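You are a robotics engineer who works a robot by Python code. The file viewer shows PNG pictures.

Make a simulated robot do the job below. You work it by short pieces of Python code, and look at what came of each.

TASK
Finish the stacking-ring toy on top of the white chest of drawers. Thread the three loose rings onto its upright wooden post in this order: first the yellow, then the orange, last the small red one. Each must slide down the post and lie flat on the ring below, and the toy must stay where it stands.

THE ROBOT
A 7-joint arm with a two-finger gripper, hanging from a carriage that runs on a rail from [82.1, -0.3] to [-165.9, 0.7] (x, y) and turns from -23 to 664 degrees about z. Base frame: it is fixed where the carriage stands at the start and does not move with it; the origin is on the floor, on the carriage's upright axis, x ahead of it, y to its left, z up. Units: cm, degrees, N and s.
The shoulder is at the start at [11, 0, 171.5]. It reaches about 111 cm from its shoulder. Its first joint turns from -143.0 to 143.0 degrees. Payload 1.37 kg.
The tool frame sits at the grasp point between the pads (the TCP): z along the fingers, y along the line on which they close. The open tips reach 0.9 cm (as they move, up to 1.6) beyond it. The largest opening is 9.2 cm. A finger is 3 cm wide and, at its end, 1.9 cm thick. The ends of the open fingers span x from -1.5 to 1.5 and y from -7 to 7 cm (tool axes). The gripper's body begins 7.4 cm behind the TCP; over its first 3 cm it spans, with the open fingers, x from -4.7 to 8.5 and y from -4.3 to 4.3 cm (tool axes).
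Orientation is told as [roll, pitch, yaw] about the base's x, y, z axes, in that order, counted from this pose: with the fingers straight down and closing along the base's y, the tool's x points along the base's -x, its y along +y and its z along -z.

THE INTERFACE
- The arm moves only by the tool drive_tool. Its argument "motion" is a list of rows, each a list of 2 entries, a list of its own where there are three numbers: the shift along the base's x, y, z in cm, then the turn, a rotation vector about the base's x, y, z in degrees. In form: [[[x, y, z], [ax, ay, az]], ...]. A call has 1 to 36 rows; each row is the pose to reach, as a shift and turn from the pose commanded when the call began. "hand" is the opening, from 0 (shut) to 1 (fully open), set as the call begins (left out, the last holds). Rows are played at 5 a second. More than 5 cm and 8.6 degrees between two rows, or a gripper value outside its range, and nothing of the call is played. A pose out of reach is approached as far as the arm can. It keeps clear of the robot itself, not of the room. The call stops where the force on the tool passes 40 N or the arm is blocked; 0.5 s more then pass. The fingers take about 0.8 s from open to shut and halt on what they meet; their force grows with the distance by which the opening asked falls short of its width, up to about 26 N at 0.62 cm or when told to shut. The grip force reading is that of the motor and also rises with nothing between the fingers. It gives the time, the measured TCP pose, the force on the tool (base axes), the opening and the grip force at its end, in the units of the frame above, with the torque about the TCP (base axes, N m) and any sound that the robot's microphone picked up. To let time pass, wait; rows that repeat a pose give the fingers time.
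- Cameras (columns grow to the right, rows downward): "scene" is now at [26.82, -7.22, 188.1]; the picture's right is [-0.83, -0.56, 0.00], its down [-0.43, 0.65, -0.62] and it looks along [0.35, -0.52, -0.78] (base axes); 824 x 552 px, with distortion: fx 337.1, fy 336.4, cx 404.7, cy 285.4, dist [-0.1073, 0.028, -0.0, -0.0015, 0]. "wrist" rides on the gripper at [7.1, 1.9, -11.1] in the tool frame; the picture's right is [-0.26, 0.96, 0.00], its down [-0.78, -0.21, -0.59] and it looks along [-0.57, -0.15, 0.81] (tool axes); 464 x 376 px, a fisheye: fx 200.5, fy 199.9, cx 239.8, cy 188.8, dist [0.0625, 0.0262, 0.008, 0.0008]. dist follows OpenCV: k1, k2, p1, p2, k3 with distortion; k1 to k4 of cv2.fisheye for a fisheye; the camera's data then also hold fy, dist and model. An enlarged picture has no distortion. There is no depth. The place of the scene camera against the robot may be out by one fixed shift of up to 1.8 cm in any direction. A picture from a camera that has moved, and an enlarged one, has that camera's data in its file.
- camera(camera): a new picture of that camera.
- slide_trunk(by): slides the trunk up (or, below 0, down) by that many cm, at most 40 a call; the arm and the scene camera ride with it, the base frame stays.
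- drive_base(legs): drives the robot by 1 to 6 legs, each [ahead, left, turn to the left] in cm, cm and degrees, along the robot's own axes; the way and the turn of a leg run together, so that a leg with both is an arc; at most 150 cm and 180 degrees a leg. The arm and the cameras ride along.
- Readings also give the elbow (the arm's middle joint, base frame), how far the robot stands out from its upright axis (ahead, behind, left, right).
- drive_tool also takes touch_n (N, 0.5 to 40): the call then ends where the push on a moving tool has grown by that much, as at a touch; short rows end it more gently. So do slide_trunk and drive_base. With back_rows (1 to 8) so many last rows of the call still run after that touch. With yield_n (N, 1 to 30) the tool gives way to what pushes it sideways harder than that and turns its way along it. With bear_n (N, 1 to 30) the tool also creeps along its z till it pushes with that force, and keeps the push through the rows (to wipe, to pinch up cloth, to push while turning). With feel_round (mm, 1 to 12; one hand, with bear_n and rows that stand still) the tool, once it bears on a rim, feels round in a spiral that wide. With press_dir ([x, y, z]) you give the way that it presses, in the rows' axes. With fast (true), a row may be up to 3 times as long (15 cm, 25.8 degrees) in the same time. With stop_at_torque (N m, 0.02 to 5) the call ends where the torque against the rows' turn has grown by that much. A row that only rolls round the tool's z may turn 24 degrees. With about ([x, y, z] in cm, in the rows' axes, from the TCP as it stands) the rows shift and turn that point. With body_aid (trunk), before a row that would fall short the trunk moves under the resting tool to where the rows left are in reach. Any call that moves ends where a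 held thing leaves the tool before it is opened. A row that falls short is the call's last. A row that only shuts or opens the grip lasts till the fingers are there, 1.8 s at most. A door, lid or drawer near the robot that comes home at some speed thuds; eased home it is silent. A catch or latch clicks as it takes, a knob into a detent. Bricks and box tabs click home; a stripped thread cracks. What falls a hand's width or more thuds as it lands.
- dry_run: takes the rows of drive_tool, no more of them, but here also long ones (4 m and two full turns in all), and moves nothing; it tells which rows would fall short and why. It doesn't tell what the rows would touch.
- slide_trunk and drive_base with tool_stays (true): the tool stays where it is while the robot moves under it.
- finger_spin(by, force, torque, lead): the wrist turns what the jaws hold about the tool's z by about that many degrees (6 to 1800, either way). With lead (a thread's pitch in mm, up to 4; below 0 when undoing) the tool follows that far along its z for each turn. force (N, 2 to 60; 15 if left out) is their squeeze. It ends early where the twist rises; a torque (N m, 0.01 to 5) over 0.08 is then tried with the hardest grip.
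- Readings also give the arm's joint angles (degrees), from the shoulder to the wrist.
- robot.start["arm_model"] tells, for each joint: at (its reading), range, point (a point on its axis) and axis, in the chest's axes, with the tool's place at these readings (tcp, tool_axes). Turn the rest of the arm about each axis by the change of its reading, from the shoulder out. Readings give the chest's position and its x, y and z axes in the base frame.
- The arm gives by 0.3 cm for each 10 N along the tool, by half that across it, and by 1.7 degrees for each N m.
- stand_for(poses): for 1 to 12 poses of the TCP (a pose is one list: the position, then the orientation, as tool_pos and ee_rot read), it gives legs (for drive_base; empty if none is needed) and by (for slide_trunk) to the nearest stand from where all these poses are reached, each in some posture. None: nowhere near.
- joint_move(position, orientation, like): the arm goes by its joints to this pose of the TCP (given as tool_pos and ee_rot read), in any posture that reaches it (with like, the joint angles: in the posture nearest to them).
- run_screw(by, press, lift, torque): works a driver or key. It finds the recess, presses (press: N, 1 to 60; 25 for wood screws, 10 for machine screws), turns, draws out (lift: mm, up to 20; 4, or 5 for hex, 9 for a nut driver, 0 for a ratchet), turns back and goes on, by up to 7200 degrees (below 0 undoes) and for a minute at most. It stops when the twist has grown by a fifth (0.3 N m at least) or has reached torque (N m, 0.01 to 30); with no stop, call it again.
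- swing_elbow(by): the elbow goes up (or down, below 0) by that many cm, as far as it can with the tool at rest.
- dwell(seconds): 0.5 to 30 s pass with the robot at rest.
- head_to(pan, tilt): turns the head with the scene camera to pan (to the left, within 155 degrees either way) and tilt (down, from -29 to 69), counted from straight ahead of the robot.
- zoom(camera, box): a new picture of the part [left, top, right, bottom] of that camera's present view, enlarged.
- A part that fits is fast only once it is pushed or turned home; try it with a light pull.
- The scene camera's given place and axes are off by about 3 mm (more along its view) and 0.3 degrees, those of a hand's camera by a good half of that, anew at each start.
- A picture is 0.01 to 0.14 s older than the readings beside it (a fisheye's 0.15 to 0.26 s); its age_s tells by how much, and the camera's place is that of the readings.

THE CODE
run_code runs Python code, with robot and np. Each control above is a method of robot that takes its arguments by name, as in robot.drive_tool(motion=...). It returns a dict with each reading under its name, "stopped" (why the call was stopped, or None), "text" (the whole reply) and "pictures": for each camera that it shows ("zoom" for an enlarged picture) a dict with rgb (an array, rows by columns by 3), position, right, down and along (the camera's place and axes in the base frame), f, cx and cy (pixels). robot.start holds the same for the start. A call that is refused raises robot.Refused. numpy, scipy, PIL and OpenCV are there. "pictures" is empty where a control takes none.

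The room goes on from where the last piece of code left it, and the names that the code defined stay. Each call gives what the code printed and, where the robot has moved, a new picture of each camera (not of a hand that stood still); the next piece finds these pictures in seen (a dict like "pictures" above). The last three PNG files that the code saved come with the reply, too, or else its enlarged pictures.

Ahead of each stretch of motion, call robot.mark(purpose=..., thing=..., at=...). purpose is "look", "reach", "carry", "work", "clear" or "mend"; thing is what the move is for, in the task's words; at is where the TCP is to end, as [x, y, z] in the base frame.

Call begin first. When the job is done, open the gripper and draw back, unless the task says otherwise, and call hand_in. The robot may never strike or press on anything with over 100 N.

Request:
begin()

```text
The code runs in /workdir/runs/start0.
t: 0.0
tool_pos: [-5.19, -62.23, 119.65]
ee_rot: [0.1, -0.1, 0.0]
contact_force: [-0.2, 0.1, -0.5]
ft_torque: [0.04, 0.02, 0.02]
grip_width: 9.22
grip_force: 0.0
joint angles: [73.3, 18.9, 24.6, 12.8, 27.5, -38.4, -104.8]
elbow: [0.34, -40.3, 141.95]
trunk travel left (down, up): [-54.7, 3.4]
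robot x, y, heading: [-0.05, -0.08, 0.1]
stands out: [34.8, 15.2, 10.0, 69.3]
chest position: [-0.07, 0.0, 163.0]
chest axes: [[1.0, 0.0, 0.0], [0.0, 1.0, 0.0], [0.0, 0.0, 1.0]]
head pan, tilt: [-56.2, 51.5]
at 0 s; pictures: scene, wrist
```

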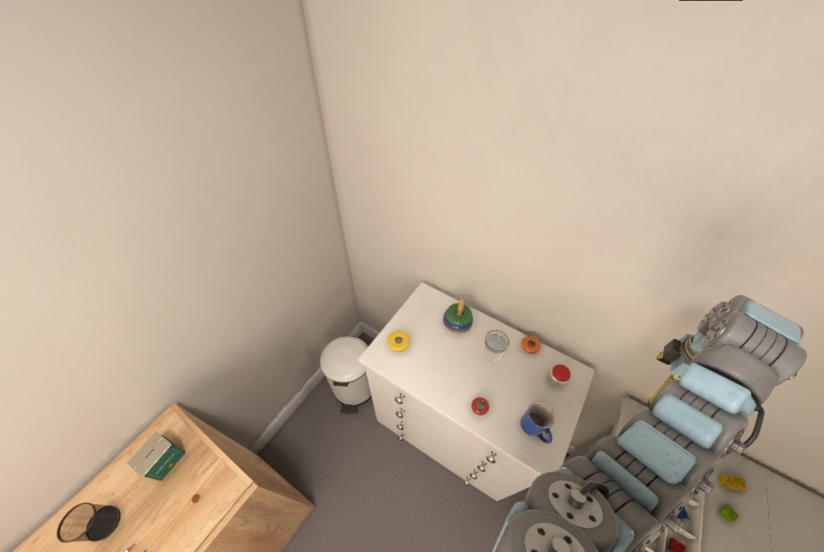

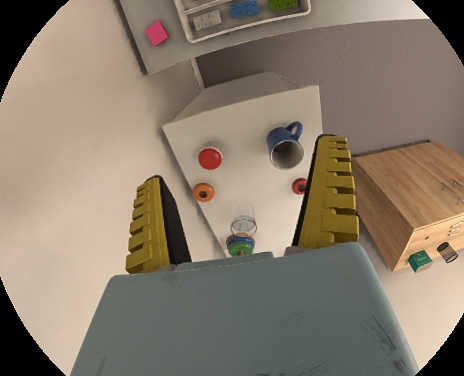

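```python
s=robot.start
print({k:v for k,v in s.items() if k not in('pictures','text')})
for k,p in s['pictures'].items(): print(k,{a:b for a,b in p.items() if a!='rgb'})
z=robot.zoom(camera='scene',box=[350,270,610,480])
print({a:b for a,b in z['pictures']['zoom'].items() if a!='rgb'}, z['pictures']['zoom']['rgb'].shape)
z2=robot.zoom(camera='scene',box=[380,280,510,370])
z3=robot.zoom(camera='wrist',box=[160,110,340,270])
```

```text
{'stopped': None, 't': 0.0, 'tool_pos': [-5.19, -62.23, 119.65], 'ee_rot': [0.1, -0.1, 0.0], 'contact_force': [-0.2, 0.1, -0.5], 'ft_torque': [0.04, 0.02, 0.02], 'grip_width': 9.22, 'grip_force': 0.0, 'joint angles': [73.3, 18.9, 24.6, 12.8, 27.5, -38.4, -104.8], 'elbow': [0.34, -40.3, 141.95], 'trunk travel left (down, up)': [-54.7, 3.4], 'robot x, y, heading': [-0.05, -0.08, 0.1], 'stands out': [34.8, 15.2, 10.0, 69.3], 'chest position': [-0.07, 0.0, 163.0], 'chest axes': [[1.0, 0.0, 0.0], [0.0, 1.0, 0.0], [0.0, 0.0, 1.0]], 'head pan, tilt': [-56.2, 51.5], 'arm_model': {'at': [73.35, 18.86, 24.56, 12.85, 27.49, -38.44, -104.76], 'range': [[-141.0, 141.0], [-24.0, 37.0], [-36.0, 36.0], [-17.0, 37.0], [-164.0, 164.0], [-39.0, 39.0], [-172.0, 172.0]], 'point': [[11.0, 0.0, 8.5], [12.83, -6.11, -11.84], [13.23, -17.33, -19.01], [0.44, -40.39, -20.72], [-1.14, -46.35, -17.81], [-5.31, -62.19, -22.09], [-5.31, -62.19, -28.09]], 'axis': [[0.0, 0.0, -1.0], [-2.8742, -0.8597, 0.0], [-0.3156, 1.0552, -1.6694], [-3.2313, 1.6686, 1.6657], [-0.231, -0.874, 0.4274], [-2.9007, 0.7653, -0.0029], [0.001, -0.0001, -1.0]], 'slides': [False, False, False, False, False, False, False], 'tcp': [-5.29, -62.2, -43.39], 'tool_axes': [[-1.0, 0.0003, -0.001], [0.0003, 1.0, -0.0001], [0.001, -0.0001, -1.0]]}}
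scene {'position': array([ 26.82,  -7.22, 188.1 ]), 'right': array([-0.8314, -0.5556,  0.    ]), 'down': array([-0.4347,  0.6505, -0.6228]), 'along': array([ 0.346 , -0.5178, -0.7824]), 'f': 337.1, 'cx': 404.7, 'cy': 285.4, 'fy': 336.4, 'dist': array([-0.1073,  0.028 , -0.    , -0.0015,  0.    ]), 'model': 'radial', 'age_s': 0.05}
wrist {'position': array([-12.46, -60.3 , 130.64]), 'right': array([ 2.624e-01,  9.650e-01, -2.000e-04]), 'down': array([ 0.7791, -0.2117,  0.59  ]), 'along': array([ 0.5693, -0.155 , -0.8074]), 'f': 200.5, 'cx': 239.8, 'cy': 188.8, 'fy': 199.9, 'dist': array([0.0625, 0.0262, 0.008 , 0.0008]), 'model': 'fisheye', 'age_s': 0.181}
{'position': array([ 26.82,  -7.22, 188.1 ]), 'right': array([-0.8314, -0.5556,  0.    ]), 'down': array([-0.4347,  0.6505, -0.6228]), 'along': array([ 0.346 , -0.5178, -0.7824]), 'f': 819.6, 'cx': 211.6, 'cy': 38.9, 'age_s': 0.05} (549, 824, 3)
at 0 s; pictures: 002_zoom.png, 003_zoom.png, 004_zoom.png
```

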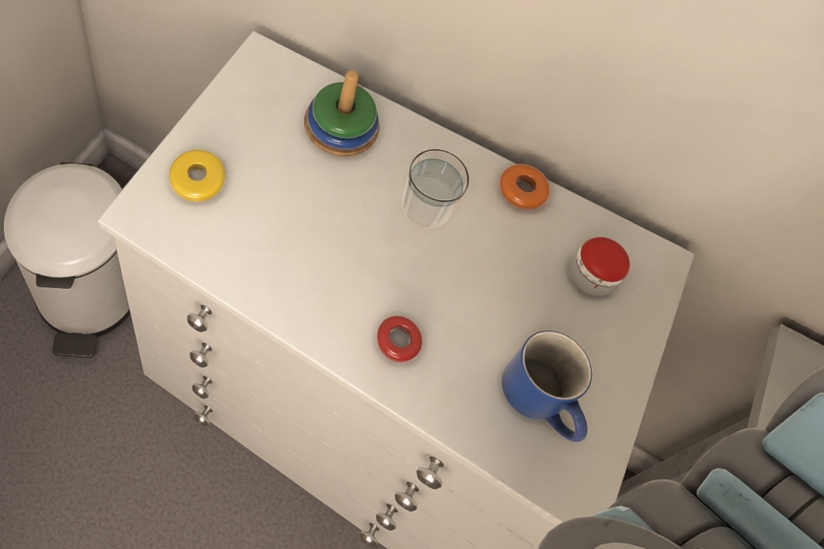

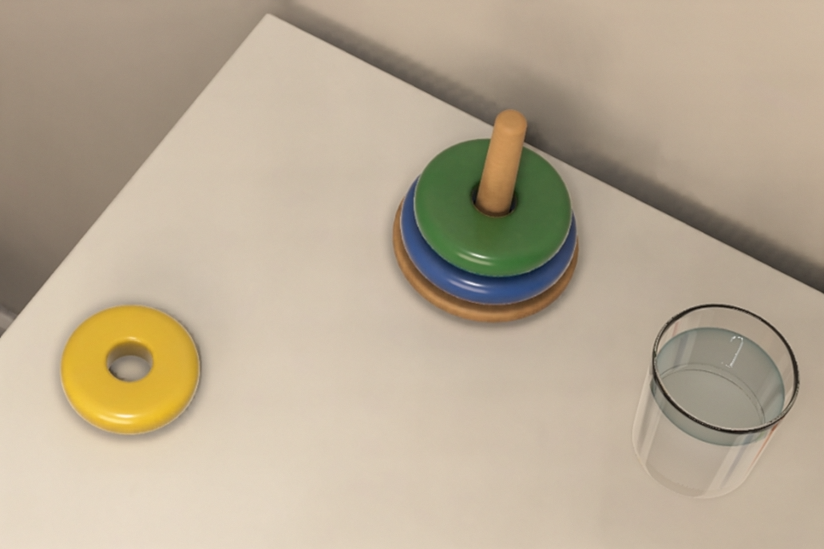

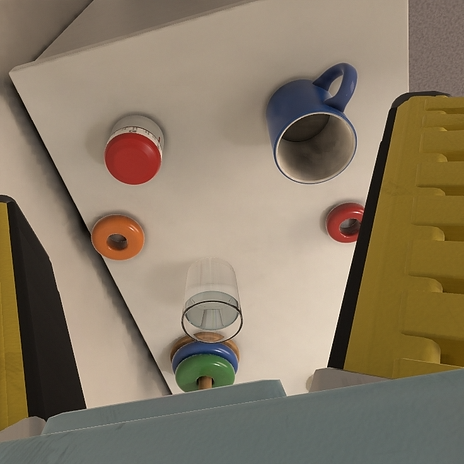

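```python
import cv2
from PIL import Image
def ray(p,u,v):
    if 'dist' in p and p.get('model') is not None:
        K=np.array([[p['f'],0,p['cx']],[0,p.get('fy',p['f']),p['cy']],[0,0,1]])
        pt=np.array([[[u,v]]],float)
        if p['model']=='fisheye': x,y=cv2.fisheye.undistortPoints(pt,K,np.array(p['dist'],float).reshape(4,1))[0,0]
        else: x,y=cv2.undistortPoints(pt,K,np.array(p['dist'],float))[0,0]
    else:
        x=(u-p['cx'])/p['f']; y=(v-p['cy'])/p['f']
    d=x*np.array(p['right'])+y*np.array(p['down'])+np.array(p['along'])
    return np.array(p['position'],float), d/np.linalg.norm(d)
def proj(p,X):
    d=np.array(X,float)-p['position']
    c=np.stack([d@p['right'],d@p['down'],d@p['along']],-1)
    if 'dist' in p and p.get('model') is not None:
        K=np.array([[p['f'],0,p['cx']],[0,p.get('fy',p['f']),p['cy']],[0,0,1]])
        c=c.reshape(-1,1,3)
        if p['model']=='fisheye': o=cv2.fisheye.projectPoints(c,np.zeros(3),np.zeros(3),K,np.array(p['dist'],float).reshape(4,1))[0]
        else: o=cv2.projectPoints(c,np.zeros(3),np.zeros(3),K,np.array(p['dist'],float))[0]
        return o.reshape(np.array(X).shape[:-1]+(2,))
    return np.stack([c[...,0]/c[...,2]*p['f']+p['cx'],c[...,1]/c[...,2]*p['f']+p['cy']],-1)
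def tri(*rays):
    A=np.zeros((3,3));b=np.zeros(3)
    for o,d in rays:
        M=np.eye(3)-np.outer(d,d);A+=M;b+=M@o
    X=np.linalg.solve(A,b)
    return X,[round(float(np.linalg.norm(np.cross(X-o,d))),2) for o,d in rays]
def onz(p,u,v,z):
    o,d=ray(p,u,v);return o+d*(z-o[2])/d[2]
np.set_printoptions(precision=2,suppress=True)
A=z['pictures']['zoom'];B=z2['pictures']['zoom'];W=z3['pictures']['zoom']
print('corner',tri(ray(A,693,254),ray(W,10,72)))
print('orange',tri(ray(A,525.5,184),ray(W,117,239)))
print('red',tri(ray(A,400,337),ray(W,348,226)))
print('timer top',tri(ray(A,604,258),ray(W,132,161)))
print('mug top',tri(ray(A,556,365),ray(W,316,148)))
print('glass top',tri(ray(A,439,175),ray(W,212,321)))
print('green',tri(ray(A,345,108),ray(W,206,381)))
for n,box in dict(o=[511,330,551,360],r=[460,391,500,421],y=[378,326,420,356],t=[428,292,490,340]).items():
    globals()['Z'+n]=robot.zoom(camera='scene',box=box)['pictures']['zoom']
Wo=robot.zoom(camera='wrist',box=[175,160,235,220])['pictures']['zoom']
for n in 'oryt': print(globals()['Z'+n]['rgb'].shape)
Image.fromarray(np.vstack([np.hstack([Zo['rgb'],Zr['rgb']]),np.hstack([Zy['rgb'],Zt['rgb']])])).save('a.png')
Image.fromarray(Wo['rgb']).save('b.png')
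```

```text
corner (array([ -2.48, -84.51,  79.84]), [0.19, 0.19])
orange (array([ 20.95, -81.1 ,  81.24]), [0.18, 0.18])
red (array([ 26.73, -50.98,  81.11]), [0.45, 0.45])
timer top (array([  8.65, -73.84,  85.  ]), [0.32, 0.32])
mug top (array([ 10.06, -54.77,  89.16]), [0.3, 0.3])
glass top (array([ 31.75, -70.87,  88.59]), [0.27, 0.27])
green (array([ 48.44, -76.  ,  85.08]), [0.42, 0.42])
(549, 824, 3)
(549, 824, 3)
(549, 824, 3)
(549, 824, 3)
at 0 s; pictures: a.png, b.png
```

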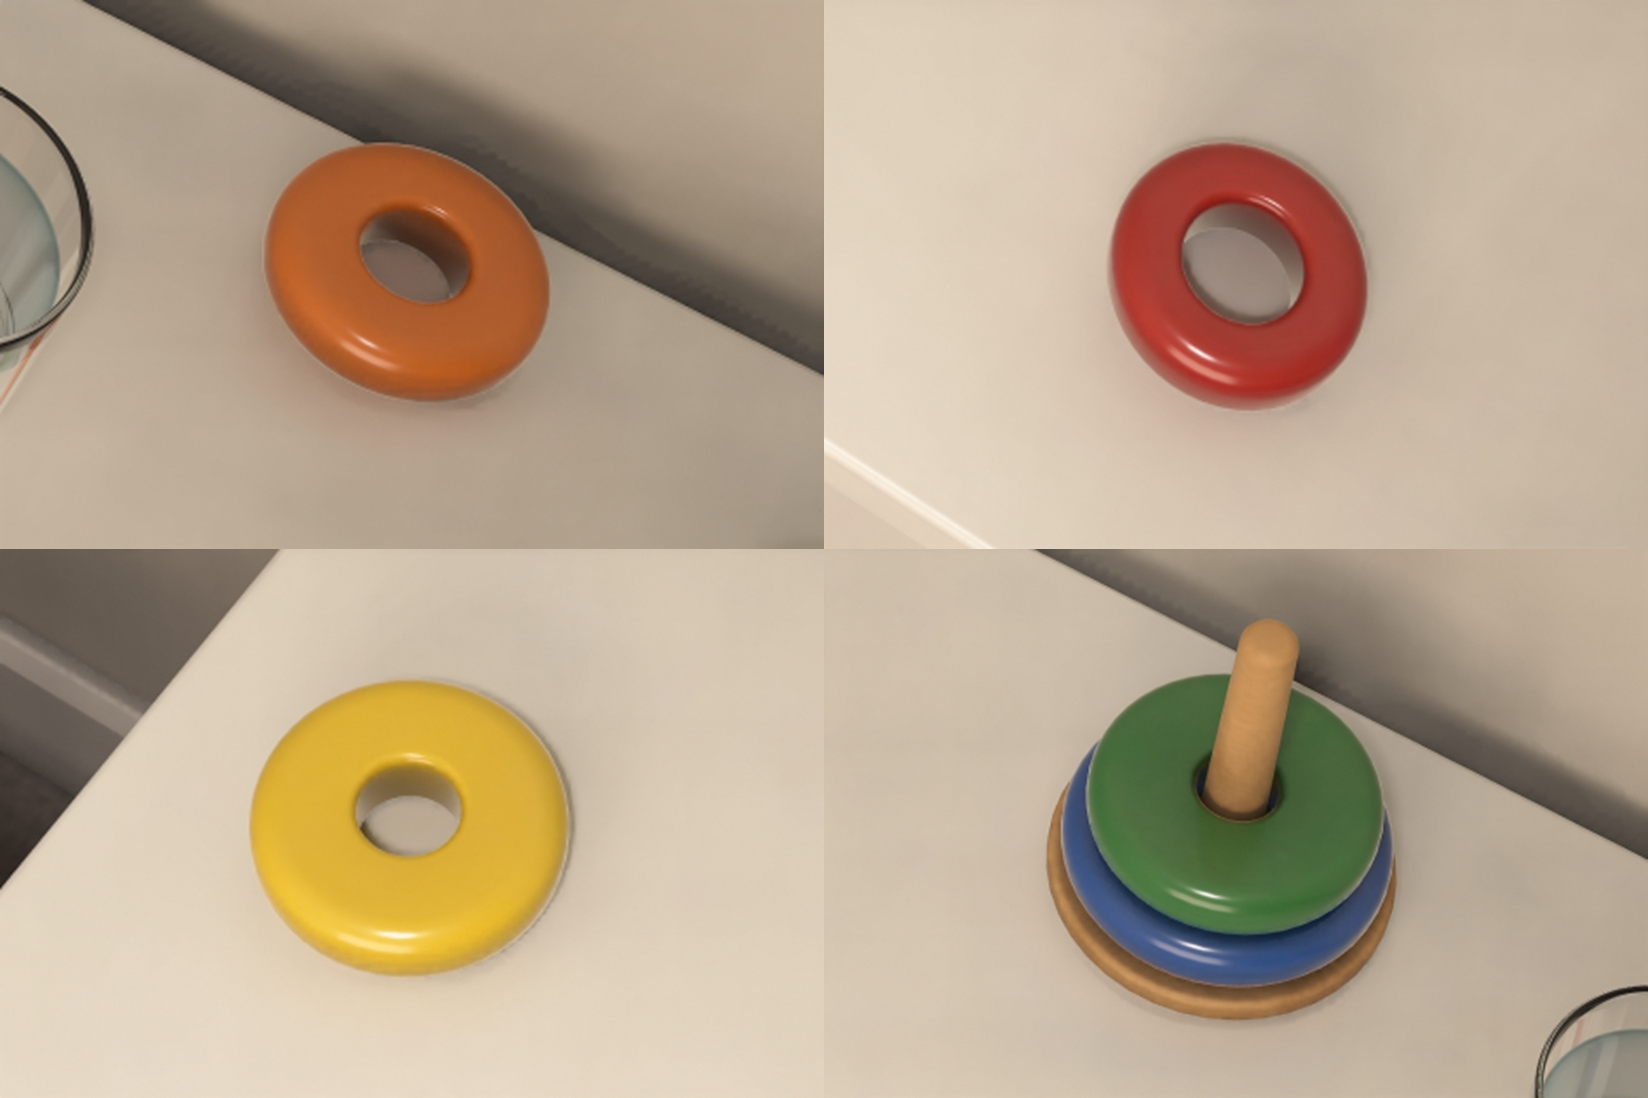

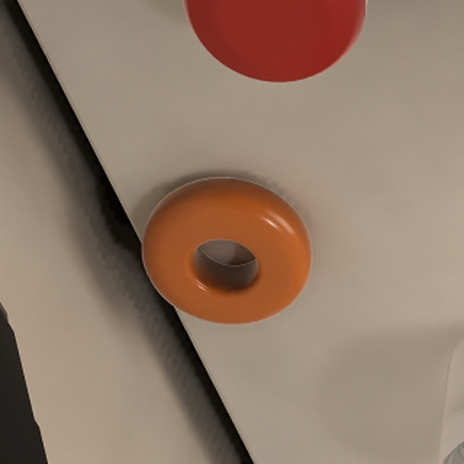

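```python
H=79.8
for n,(u,v) in dict(backL=(254,31),frontL=(100,223),backR=(693,254),front=(540,503),right=(616,500)).items(): print(n,onz(A,u,v,H))
def ringfit(p,pts,zc):
    P=np.array([onz(p,u,v,zc)[:2] for u,v in pts])
    M=np.c_[2*P,np.ones(len(P))];s=np.linalg.lstsq(M,(P**2).sum(1),rcond=None)[0]
    return s[:2],2*np.sqrt(s[2]+s[0]**2+s[1]**2)
print('y',onz(Zy,250,277,H+.9),onz(Zy,568,277,H+.9),np.linalg.norm(onz(Zy,250,277,H+.9)-onz(Zy,568,277,H+.9)),onz(Zy,409,279,H+.9), 'hole',np.linalg.norm(onz(Zy,355,260,H+1.5)-onz(Zy,463,260,H+1.5)))
print('o',np.linalg.norm(onz(Zo,270,222,H+.9)-onz(Zo,545,322,H+.9)),onz(Zo,407,272,H+.9))
print('r',np.linalg.norm(onz(Zr,1130-824,195,H+.9)-onz(Zr,1346-824,358,H+.9)),onz(Zr,1238-824,276,H+.9))
print('base',np.linalg.norm(onz(Zt,1047-824,855-549,H+.7)-onz(Zt,1397-824,880-549,H+.7)),onz(Zt,1222-824,867-549,H+.7))
print('green',np.linalg.norm(onz(Zt,1088-824,795-549,H+4.3)-onz(Zt,1383-824,812-549,H+4.3)))
for zz in (84,85,86):print(onz(Zt,1238-824,785-549,zz))
for zz in (90,91,92,93,94,95):print(onz(Zt,1270-824,642-549,zz), np.linalg.norm(onz(Zt,1240-824,642-549,zz)-onz(Zt,1298-824,655-549,zz)))
print(robot.stand_for(poses=[[58,-54,81,0,0,0],[48,-75,96,0,0,0],[21,-81,81,0,0,90],[27,-51,81,0,0,0]]))
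```

```text
backL [ 69.67 -84.33  79.8 ]
frontL [ 69.28 -41.98  79.8 ]
backR [ -2.54 -84.33  79.8 ]
front [  4.56 -42.72  79.8 ]
right [ -2.7  -47.95  79.8 ]
y [ 65.21 -53.37  80.7 ] [ 58.31 -57.99  80.7 ] 8.308277240564955 [ 61.73 -55.63  80.7 ] hole 2.8131613486751923
o 7.047428398946834 [ 20.83 -80.74  80.7 ]
r 5.761350279375463 [ 26.42 -50.45  80.7 ]
base 11.648257182386175 [ 48.3 -75.7  80.5]
green 9.610098512824136
[ 48.67 -76.59  84.  ]
[ 48.46 -75.92  85.  ]
[ 48.25 -75.25  86.  ]
[ 49.14 -78.01  90.  ] 1.8633879019224566
[ 48.92 -77.29  91.  ] 1.8443931220863543
[ 48.69 -76.57  92.  ] 1.825398342250234
[ 48.46 -75.85  93.  ] 1.8064035624141248
[ 48.23 -75.13  94.  ] 1.7874087825780267
[ 48.01 -74.4   95.  ] 1.7684140027419064
{'stopped': None, 'text': 'legs: None\nby: None', 'legs': None, 'by': None, 'pictures': {}}
at 0 s; pictures: scene, wrist
```

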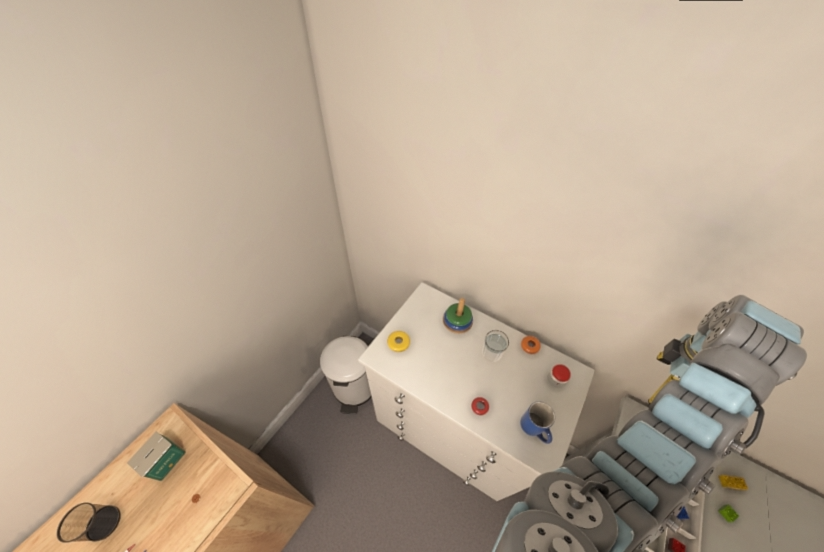

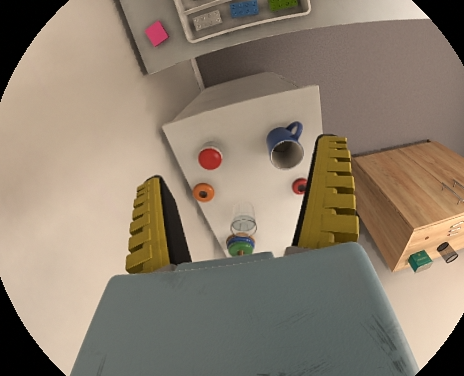

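```python
from scipy.spatial.transform import Rotation as Rot
R0=np.diag([-1.,1,-1])
def eul(R): return Rot.from_matrix(R).as_euler('xyz',degrees=True)
def ori(yaw,lean,az=0): # yaw about z, then lean fingers toward -y, then az about z
    return (Rot.from_euler('z',az,degrees=True)*Rot.from_euler('x',-lean,degrees=True)*Rot.from_euler('z',yaw,degrees=True)).as_matrix()
print(ori(90,30)@R0)
for name,p in dict(y=[61.7,-55.6,81],post_hi=[48.4,-75.8,97],post_lo=[48.4,-75.8,86],o=[21,-81,81],r=[26.5,-50.6,81]).items():
    for lean in (0,15,25,35,45):
        r=robot.stand_for(poses=[p+[float(a) for a in eul(ori(90,lean))]])
        print(name,lean,r['legs'],r['by'])
Wk=robot.zoom(camera='wrist',box=[130,40,240,150])['pictures']['zoom']
Sk=robot.zoom(camera='scene',box=[240,300,420,460])['pictures']['zoom']
Sh=robot.zoom(camera='scene',box=[620,280,820,430])['pictures']['zoom']
```

```text
[[-0.   -1.    0.  ]
 [-0.87  0.   -0.5 ]
 [ 0.5  -0.   -0.87]]
y 0 [[15.41, -0.06, 0.0]] -40.0
y 15 [[7.0, -0.03, 0.0]] -50.0
y 25 [[7.0, -0.03, 0.0]] -40.0
y 35 [] -50.0
y 45 [] -50.0
post_hi 0 [[30.41, -0.13, 0.0], [0.0, 0.0, -30.0]] -40.0
post_hi 15 [[15.0, -0.06, 0.0], [0.0, 0.0, -15.0]] -50.0
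post_hi 25 [[15.41, -0.06, 0.0]] -40.0
post_hi 35 [[7.0, -0.03, 0.0]] -50.0
post_hi 45 [[7.0, -0.03, 0.0]] -40.0
post_lo 0 [[30.41, -0.13, 0.0], [0.0, 0.0, -30.0]] -50.0
post_lo 15 [[22.91, -0.1, 0.0], [0.0, 0.0, -15.0]] -50.0
post_lo 25 [[15.41, -0.06, 0.0]] -50.0
post_lo 35 [[7.91, -0.03, 0.0]] -50.0
post_lo 45 [[7.0, -0.03, 0.0]] -50.0
o 0 [[7.0, -0.03, 0.0], [0.0, 0.0, -60.0]] -50.0
o 15 [[0.0, 0.0, -30.0]] -50.0
o 25 [[0.0, 0.0, -30.0]] -50.0
o 35 [[0.0, 0.0, -15.0]] -50.0
o 45 [] -50.0
r 0 [] -30.0
r 15 [] -20.0
r 25 [] -20.0
r 35 [] -20.0
r 45 [] -20.0
at 0 s; pictures: scene, wrist, 037_zoom.png, 038_zoom.png, 039_zoom.png
```

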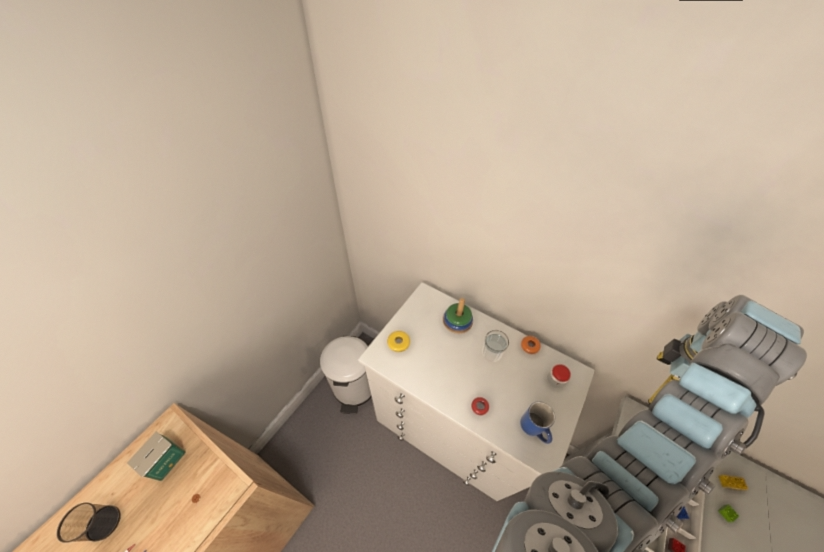

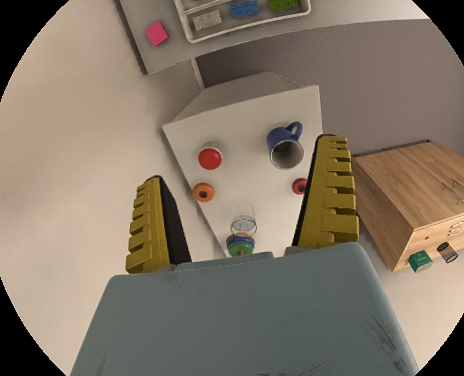

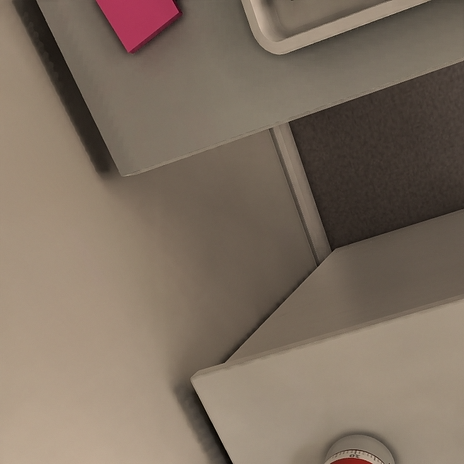

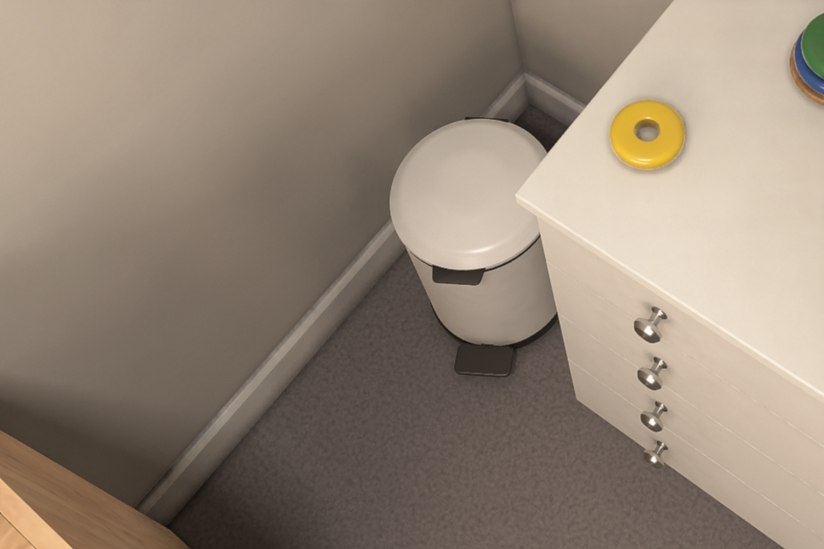

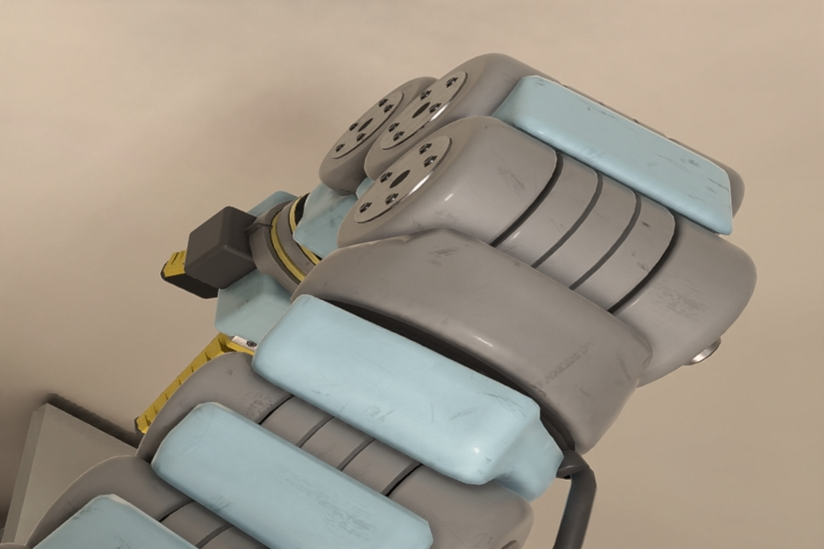

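```python
print('skirt',onz(Wk,289,122,0),onz(Wk,332,249,0),onz(Wk,336,248,0),onz(Sk,531,105,0),onz(Sk,170,526,0),onz(Sk,577,400,0))
from scipy.optimize import least_squares
am=s['arm_model'];q0=np.array(am['at']);rng=np.array(am['range']);PT=np.array(am['point']);AX=np.array(am['axis'])
def fk(q):
    R=np.eye(3);t=np.zeros(3);pts=[]
    for i in range(7):
        pts.append(R@PT[i]+t)
        Ri=Rot.from_rotvec(AX[i]*np.radians(q[i]-q0[i])).as_matrix()
        t=t+R@(PT[i]-Ri@PT[i]);R=R@Ri
    return R@np.array(am['tcp'])+t,R@np.array(am['tool_axes']).T,pts
def ik(p,Rb,bx,hd,cz,qi=None):
    Rc=Rot.from_euler('z',hd,degrees=True).as_matrix();c=np.array([bx,0,cz])
    pc=Rc.T@(np.array(p)-c);Rt=Rc.T@Rb@R0
    qi=np.array([55,18,5,10,5,-25,-150.]) if qi is None else qi
    def f(q):
        a,R,_=fk(q)
        mid=(q-rng.mean(1))/(rng[:,1]-rng[:,0])*2
        return np.r_[a-pc,30*Rot.from_matrix(R@Rt.T).as_rotvec(),0.05*mid**3]
    r=least_squares(f,qi,bounds=(rng[:,0],rng[:,1]))
    return r.x,np.linalg.norm(r.fun[:6]),[Rc@x+c for x in fk(r.x)[2]]
T=dict(yh=([60,-54,98],15),y=([61.7,-55,81.5],15),post_hi=([48.4,-75.2,98],0),post_lo=([48.4,-75.2,86.5],0),oh=([21,-80.4,98],-15),o=([21,-80.4,81.5],-15),rh=([26.5,-50,98],-15),r=([26.5,-50,81.5],-15))
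for bx in (10,20):
  for cz in (123,113):
    print('bx',bx,'cz',cz)
    for n,(p,az) in T.items():
        lean=30 if n[0]=='o' else 22
        q,e,pts=ik(p,ori(90,lean,az),bx,-22,cz)
        print('  ',n,q.round(0),round(e,2),'elbow',pts[3].round(0))
```

```text
skirt [-21.12 -85.69   0.  ] [ -1.33 -85.68   0.  ] [ -1.29 -84.89   0.  ] [110.85 -84.68   0.  ] [110.85   5.71   0.  ] [ 69.61 -44.52   0.  ]
bx 10 cz 123
   yh [  63.   22.  -36.   14.  -46.  -39. -152.] 0.5 elbow [ 43. -31. 111.]
   y [  47.   28.  -19.   -2.  -22.  -21. -127.] 0.0 elbow [ 47. -36. 116.]
   post_hi [  35.   28.    3.   10.   -9.  -34. -158.] 1.13 elbow [ 40. -45. 115.]
   post_lo [  35.   24.    4.   10.   -7.  -31. -156.] 1.02 elbow [ 39. -45. 108.]
   oh [  72.   30.   -8.    6.  -14.  -28. -154.] 0.0 elbow [ 21. -48. 119.]
   o [  66.   24.   -5.    6.  -16.  -24. -154.] 0.0 elbow [ 23. -49. 108.]
   rh [  -5.   37.   36.   -6.  -37.  -21. -150.] 11.75 elbow [ 34. -36. 127.]
   r [  -2.   32.   36.  -16.  -57.   -4. -114.] 0.0 elbow [ 35. -38. 122.]
bx 10 cz 113
   yh [  63.   36.  -26.    4.   -1.  -34. -138.] 0.0 elbow [ 39. -33. 118.]
   y [  52.   32.  -22.   -1.  -13.  -24. -132.] 0.0 elbow [ 44. -35. 112.]
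   post_hi [  35.   31.    3.   10.  -10.  -37. -159.] 2.62 elbow [ 39. -44. 111.]
   post_lo [  35.   27.    3.   10.   -9.  -34. -157.] 1.02 elbow [ 40. -45. 104.]
   oh [  58.   31.    2.    9.  -11.  -34. -164.] 0.0 elbow [ 23. -48. 112.]
   o [  72.   28.   -9.    5.  -16.  -26. -153.] 0.0 elbow [ 22. -48. 105.]
   rh [ -15.   37.   36.    9.  -39.  -39. -172.] 12.09 elbow [ 39. -33. 117.]
   r [  16.   37.   24.  -17.  -52.  -10. -115.] 4.91 elbow [ 32. -40. 120.]
bx 20 cz 123
   yh [  86.   37.  -36.   -1.    6.  -26. -140.] 0.07 elbow [ 43. -32. 127.]
   y [  57.   30.  -23.   -8.  -20.  -15. -126.] 0.0 elbow [ 52. -37. 120.]
   post_hi [  60.   30.   -9.    5.   -9.  -31. -157.] 0.0 elbow [ 41. -46. 120.]
   post_lo [  60.   27.   -9.    5.  -12.  -27. -155.] 0.0 elbow [ 41. -47. 113.]
   oh [  56.   24.   12.   16.    5.  -36. -172.] 0.0 elbow [ 26. -49. 109.]
   o [  75.   24.   -4.    7.  -11.  -24. -164.] 0.0 elbow [ 25. -49. 107.]
   rh [  76.   37.  -12.  -17.   -8.   -8. -142.] 8.68 elbow [ 32. -41. 132.]
   r [  16.   33.   35.  -16.  -52.   -3. -134.] 0.0 elbow [ 35. -41. 123.]
bx 20 cz 113
   yh [  91.   37.  -36.    7.    8.  -35. -141.] 0.59 elbow [ 40. -33. 117.]
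   y [  61.   17.  -36.   19.  -64.  -39. -172.] 2.93 elbow [ 54. -29.  95.]
   post_hi [  46.   32.    1.    9.   -8.  -36. -165.] 0.0 elbow [ 43. -46. 113.]
   post_lo [  61.   30.   -9.    5.   -9.  -30. -156.] 0.0 elbow [ 40. -46. 110.]
   oh [  65.   30.    3.   10.   -6.  -34. -172.] 0.1 elbow [ 26. -48. 111.]
   o [  49.   23.   18.   14.   11.  -33. -172.] 0.0 elbow [ 27. -48.  97.]
   rh [  -3.   37.   36.    7.  -37.  -37. -172.] 14.9 elbow [ 43. -37. 117.]
   r [  36.   37.   22.  -17.  -40.   -8. -143.] 5.22 elbow [ 30. -42. 120.]
at 0 s; pictures: none, as the robot has not moved
```

```python
F1=robot.zoom(camera='wrist',box=[110,165,220,275])['pictures']['zoom']
F2=robot.zoom(camera='wrist',box=[255,125,385,255])['pictures']['zoom']
Image.fromarray(np.hstack([F1['rgb'],F2['rgb']])).resize((1856,928),Image.LANCZOS).save('a.png')
```

```text
at 0 s; pictures: a.png
```

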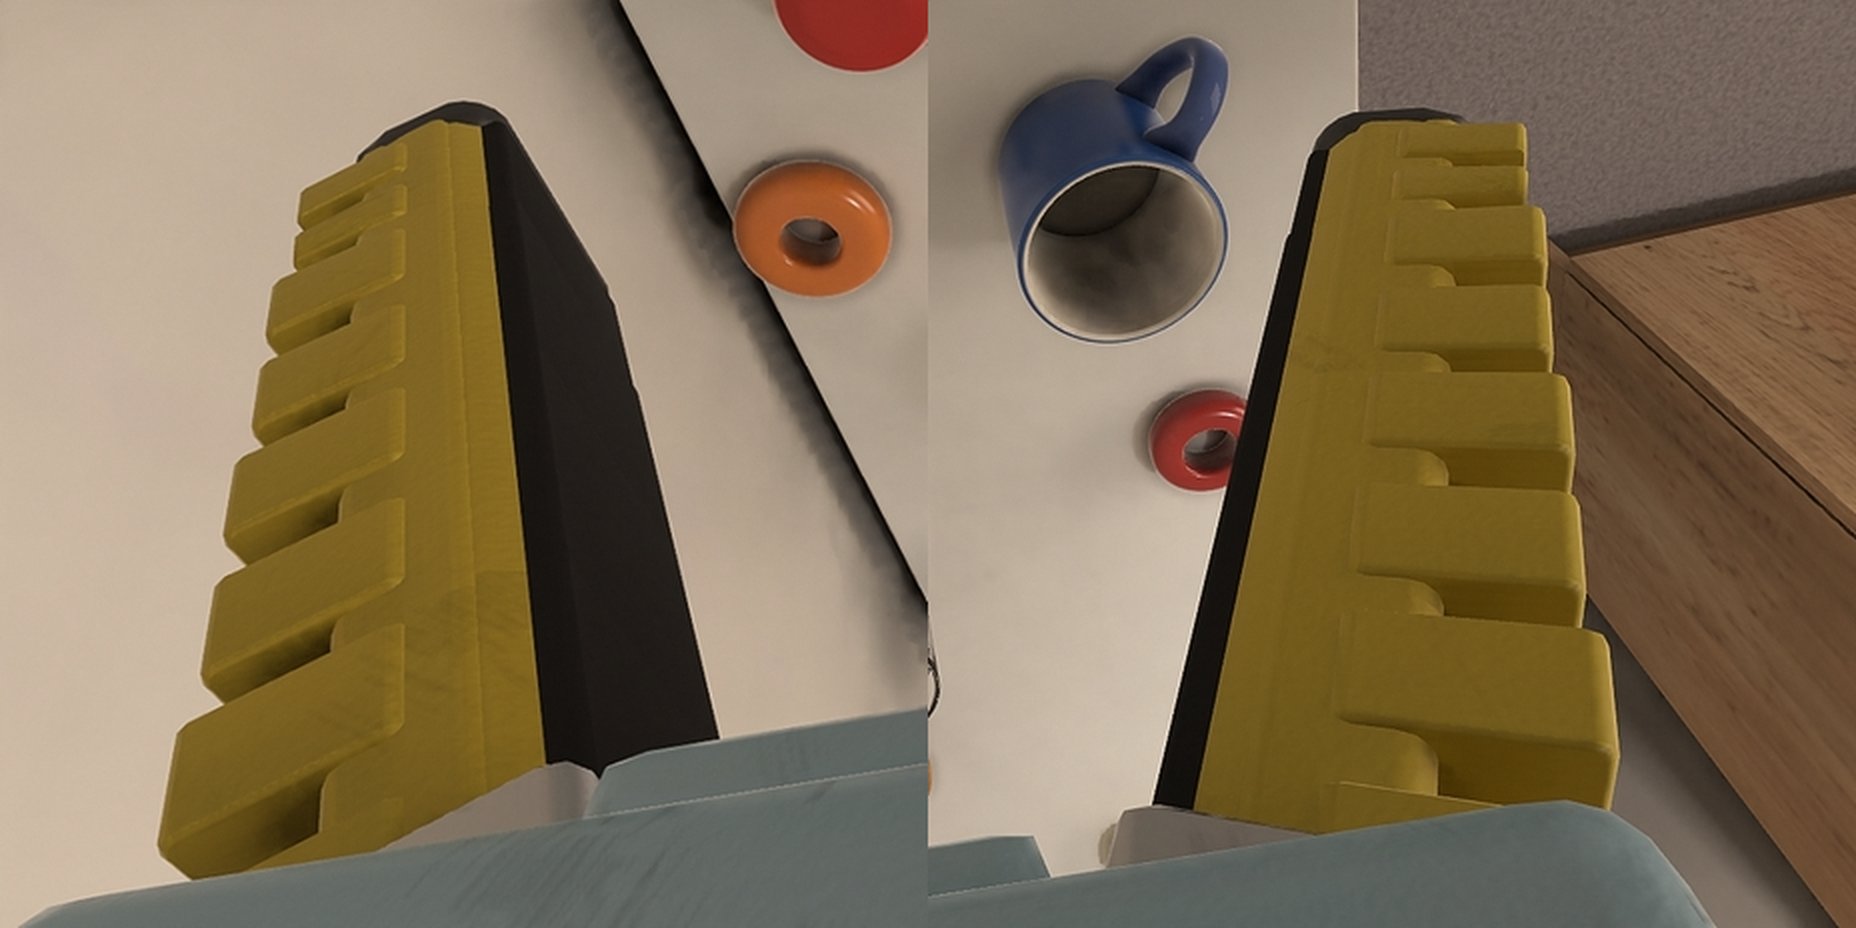

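```python
tp=np.array(s['tool_pos']);Rt=Rot.from_euler('xyz',s['ee_rot'],degrees=True).as_matrix()@R0
def ontool(p,u,v,x=1.5):
    o,d=ray(p,u,v);o=Rt.T@(o-tp);d=Rt.T@d
    return o+d*(x-o[0])/d[0]
for u,v in [(500,120),(515,300),(545,550),(572,760),(465,102)]:print('L',ontool(F1,u/2,v/2))
for u,v in [(520,135),(606,285),(636,390),(718,738)]:print('L far',ontool(F1,u/2,v/2,-1.5))
for u,v in [(1308,152),(1285,240),(1222,500),(1154,802),(1400,108)]:print('R',ontool(F2,(u-928)/2,v/2))
def marg(q): return np.min(np.minimum(q-rng[:,0],rng[:,1]-q))
for bx in (15,20,25):
  for cz in (138,133,128):
    out=[]
    for n,p,lean,az in [('yh',[60,-54,96],18,-15),('y',[61.7,-55,81.5],18,-15),('ph',[48.4,-75.2,98],18,-10),('pl',[48.4,-75.2,86.5],18,-10),('ph10',[48.4,-75.2,98],10,-10),('ph30',[48.4,-75.2,98],30,-10),('oh',[21,-79,97],30,-18),('o',[21,-80.4,81.5],30,-18),('rh',[28,-53,96],12,-20),('r',[26.5,-50,81.5],12,-20)]:
        q,e,pts=ik(p,ori(90,lean,az),bx,-22,cz)
        out.append(f'{n}:{e:.1f}/{marg(q):.0f}')
    print(bx,cz,*out)
```

```text
L [ 1.5  -5.49  0.67]
L [ 1.5  -4.19 -2.51]
L [ 1.5  -2.99 -5.29]
L [ 1.5  -2.31 -6.83]
L [ 1.5  -6.12  1.27]
L far [-1.5  -8.82  6.12]
L far [-1.5  -6.15  1.81]
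L far [-1.5  -5.2  -0.24]
L far [-1.5  -3.27 -4.67]
R [1.5  5.41 0.71]
R [ 1.5   4.68 -0.96]
R [ 1.5   3.21 -4.39]
R [ 1.5   2.22 -6.8 ]
R [1.5  6.51 1.21]
15 138 yh:0.0/8 y:0.0/15 ph:1.2/7 pl:3.3/11 ph10:3.1/6 ph30:0.0/12 oh:0.0/9 o:3.3/15 rh:0.0/2 r:0.0/2
15 133 yh:0.0/6 y:0.0/13 ph:0.8/6 pl:2.2/10 ph10:2.8/4 ph30:0.0/10 oh:0.0/7 o:1.6/14 rh:0.0/1 r:0.0/1
15 128 yh:0.0/4 y:0.0/11 ph:0.8/4 pl:1.4/8 ph10:2.8/3 ph30:0.0/8 oh:0.0/6 o:0.2/12 rh:0.6/0 r:0.0/0
20 138 yh:0.0/7 y:0.0/14 ph:0.0/9 pl:2.0/11 ph10:1.9/5 ph30:0.0/8 oh:0.0/7 o:3.5/10 rh:0.0/4 r:0.0/2
20 133 yh:0.0/5 y:0.0/12 ph:0.0/9 pl:0.9/9 ph10:1.6/4 ph30:0.0/6 oh:0.0/6 o:1.8/9 rh:0.0/1 r:0.0/1
20 128 yh:0.0/3 y:0.0/10 ph:0.0/7 pl:0.0/8 ph10:1.6/2 ph30:0.0/8 oh:0.0/4 o:0.4/8 rh:0.6/0 r:0.0/0
25 138 yh:0.0/6 y:0.0/12 ph:0.0/11 pl:1.0/11 ph10:0.9/5 ph30:0.0/5 oh:0.0/2 o:4.0/4 rh:0.0/5 r:0.0/2
25 133 yh:0.0/4 y:0.0/10 ph:0.0/10 pl:0.0/11 ph10:0.6/3 ph30:0.0/3 oh:0.0/1 o:2.3/4 rh:0.0/1 r:0.0/1
25 128 yh:0.0/1 y:0.0/9 ph:0.0/8 pl:0.0/12 ph10:0.6/2 ph30:0.0/2 oh:0.0/0 o:0.9/3 rh:0.6/0 r:0.0/0
at 0 s; pictures: none, as the robot has not moved
```

```python
def show(r):
    print({k:r.get(k) for k in ('stopped','t','tool_pos','ee_rot','contact_force','ft_torque','grip_width','grip_force','joint angles','chest position','robot x, y, heading')})
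    for l in r['text'].split('\n'):
        if l.split(':')[0] not in r: print('  >>',l)
robot.mark(purpose='reach',thing='yellow ring',at=[61.7,-55.6,81.6])
r=robot.drive_base(legs=[[21.5,-0.08,0]]);show(r)
W1=r['pictures'].get('wrist');W1z=robot.zoom(camera='wrist',box=[150,80,330,260])['pictures']['zoom']
r=robot.drive_base(legs=[[0,0,-22.5]],tool_stays=True);show(r)
print(r['text'])
```

```text
{'stopped': None, 't': 1.5, 'tool_pos': [16.1, -62.28, 119.49], 'ee_rot': [0.1, 0.0, -0.1], 'contact_force': [0.6, -0.2, -0.6], 'ft_torque': [0.02, 0.08, -0.01], 'grip_width': 9.16, 'grip_force': 0.0, 'joint angles': [73.3, 18.8, 24.6, 12.9, 27.4, -38.4, -104.7], 'chest position': [21.53, -0.17, 162.95], 'robot x, y, heading': [21.43, -0.07, -0.3]}
{'stopped': None, 't': 5.3, 'tool_pos': [15.77, -62.23, 119.52], 'ee_rot': [-0.1, 0.2, -0.6], 'contact_force': [0.1, 0.0, 0.1], 'ft_torque': [0.04, 0.01, 0.01], 'grip_width': 9.16, 'grip_force': 0.1, 'joint angles': [46.6, 14.7, 31.8, 15.9, 47.1, -39.6, -95.9], 'chest position': [21.32, -0.23, 163.15], 'robot x, y, heading': [21.32, -0.44, -22.9]}
t: 5.3
tool_pos: [15.77, -62.23, 119.52]
ee_rot: [-0.1, 0.2, -0.6]
contact_force: [0.1, 0.0, 0.1]
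ft_torque: [0.04, 0.01, 0.01]
grip_width: 9.16
grip_force: 0.1
joint angles: [46.6, 14.7, 31.8, 15.9, 47.1, -39.6, -95.9]
elbow: [18.3, -39.9, 141.2]
trunk travel left (down, up): [-54.7, 3.4]
robot x, y, heading: [21.32, -0.44, -22.9]
stands out: [34.8, 14.0, 10.9, 66.6]
chest position: [21.32, -0.23, 163.15]
chest axes: [[0.9214, -0.3885, 0.0], [0.3885, 0.9214, 0.0], [0.0, 0.0, 1.0]]
head pan, tilt: [-56.2, 51.5]
at 5 s; pictures: scene, wrist, 044_zoom.png
```

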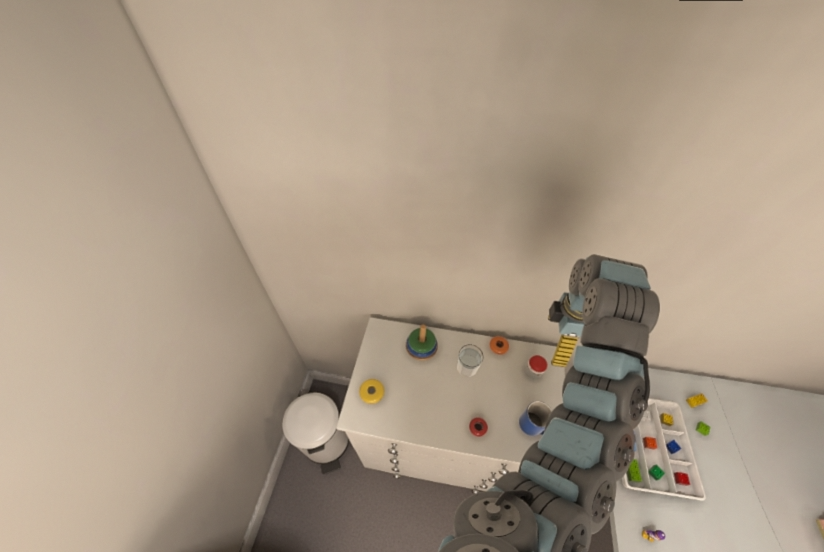

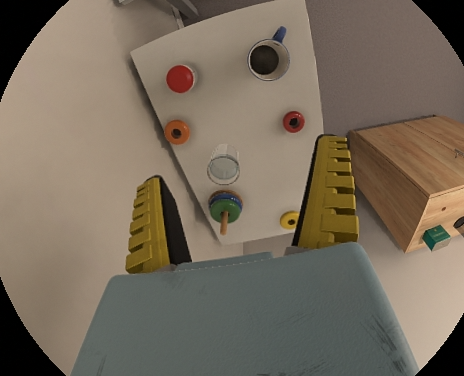

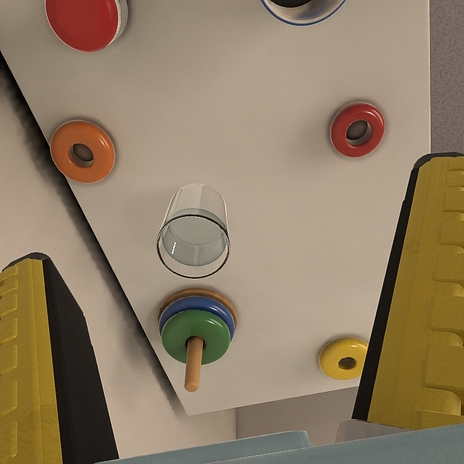

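```python
last=r
def zoomat(cam,X,half):
    p=robot.camera(camera=cam)['pictures'][cam]
    u,v=proj(p,np.array(X,float));h,w=p['rgb'].shape[:2]
    hx=half*(1.5 if cam=='scene' else 1)
    box=[int(max(0,u-hx)),int(max(0,v-half)),int(min(w,u+hx)),int(min(h,v+half))]
    return robot.zoom(camera=cam,box=box)['pictures']['zoom']
est=dict(y=[61.7,-55.6,80.7],o=[20.9,-81,80.7],r=[26.5,-50.6,80.7],t=[48.4,-75.8,86])
S2={n:zoomat('scene',X,24 if n=='t' else 16) for n,X in est.items()}
W2={n:zoomat('wrist',X,30 if n=='t' else 20) for n,X in est.items()}
Image.fromarray(np.vstack([np.hstack([S2['o']['rgb'],S2['r']['rgb']]),np.hstack([S2['y']['rgb'],S2['t']['rgb']])])).save('a.png')
Image.fromarray(np.hstack([W2[n]['rgb'] for n in 'oryt'])).save('b.png')
from scipy.spatial.transform import Slerp
def Rof(r): return Rot.from_euler('xyz',r['ee_rot'],degrees=True).as_matrix()
def path(p0,Ra,wps,Rb=None,step=4.0,astep=7,blend=0,rspan=(0,1),nmin=2):
    P=np.array([p0]+list(wps),float)
    L=np.r_[0,np.cumsum(np.linalg.norm(np.diff(P,axis=0),axis=1))]
    ss=np.linspace(0,L[-1],600);C=np.stack([np.interp(ss,L,P[:,i]) for i in range(3)],1)
    if blend>0:
        k=max(1,int(blend/L[-1]*600));E=np.vstack([2*C[0]-C[k:0:-1],C,2*C[-1]-C[-2:-k-2:-1]])
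        C=np.stack([np.convolve(E[:,i],np.ones(2*k+1)/(2*k+1),'valid') for i in range(3)],1)
    l=np.r_[0,np.cumsum(np.linalg.norm(np.diff(C,axis=0),axis=1))]
    rv=np.zeros(3) if Rb is None else Rot.from_matrix(Rb@Ra.T).as_rotvec(degrees=True)
    for n in range(nmin,37):
        w=np.array([min(1,(i+1)/3,(n-i)/3.5) for i in range(n)]);f=np.cumsum(w)/w.sum()
        Q=np.stack([np.interp(f*l[-1],l,C[:,i]) for i in range(3)],1)-P[0]
        g=np.clip((f-rspan[0])/(rspan[1]-rspan[0]),0,1);V=g[:,None]*rv
        if np.linalg.norm(np.diff(np.vstack([[0,0,0],Q]),axis=0),axis=1).max()<=step and np.linalg.norm(np.diff(np.vstack([[0,0,0],V]),axis=0),axis=1).max()<=astep: break
    return [[q.round(3).tolist(),v.round(3).tolist()] for q,v in zip(Q,V)]
Ry=ori(90,20,-5)
m=path(last['tool_pos'],Rof(last),[[61.7,-55.6,122]],Ry,step=4.5)
print(len(m),robot.dry_run(motion=m)['text'])
```

```text
15 every row is in reach
at 5 s; pictures: scene, wrist, a.png, b.png
```

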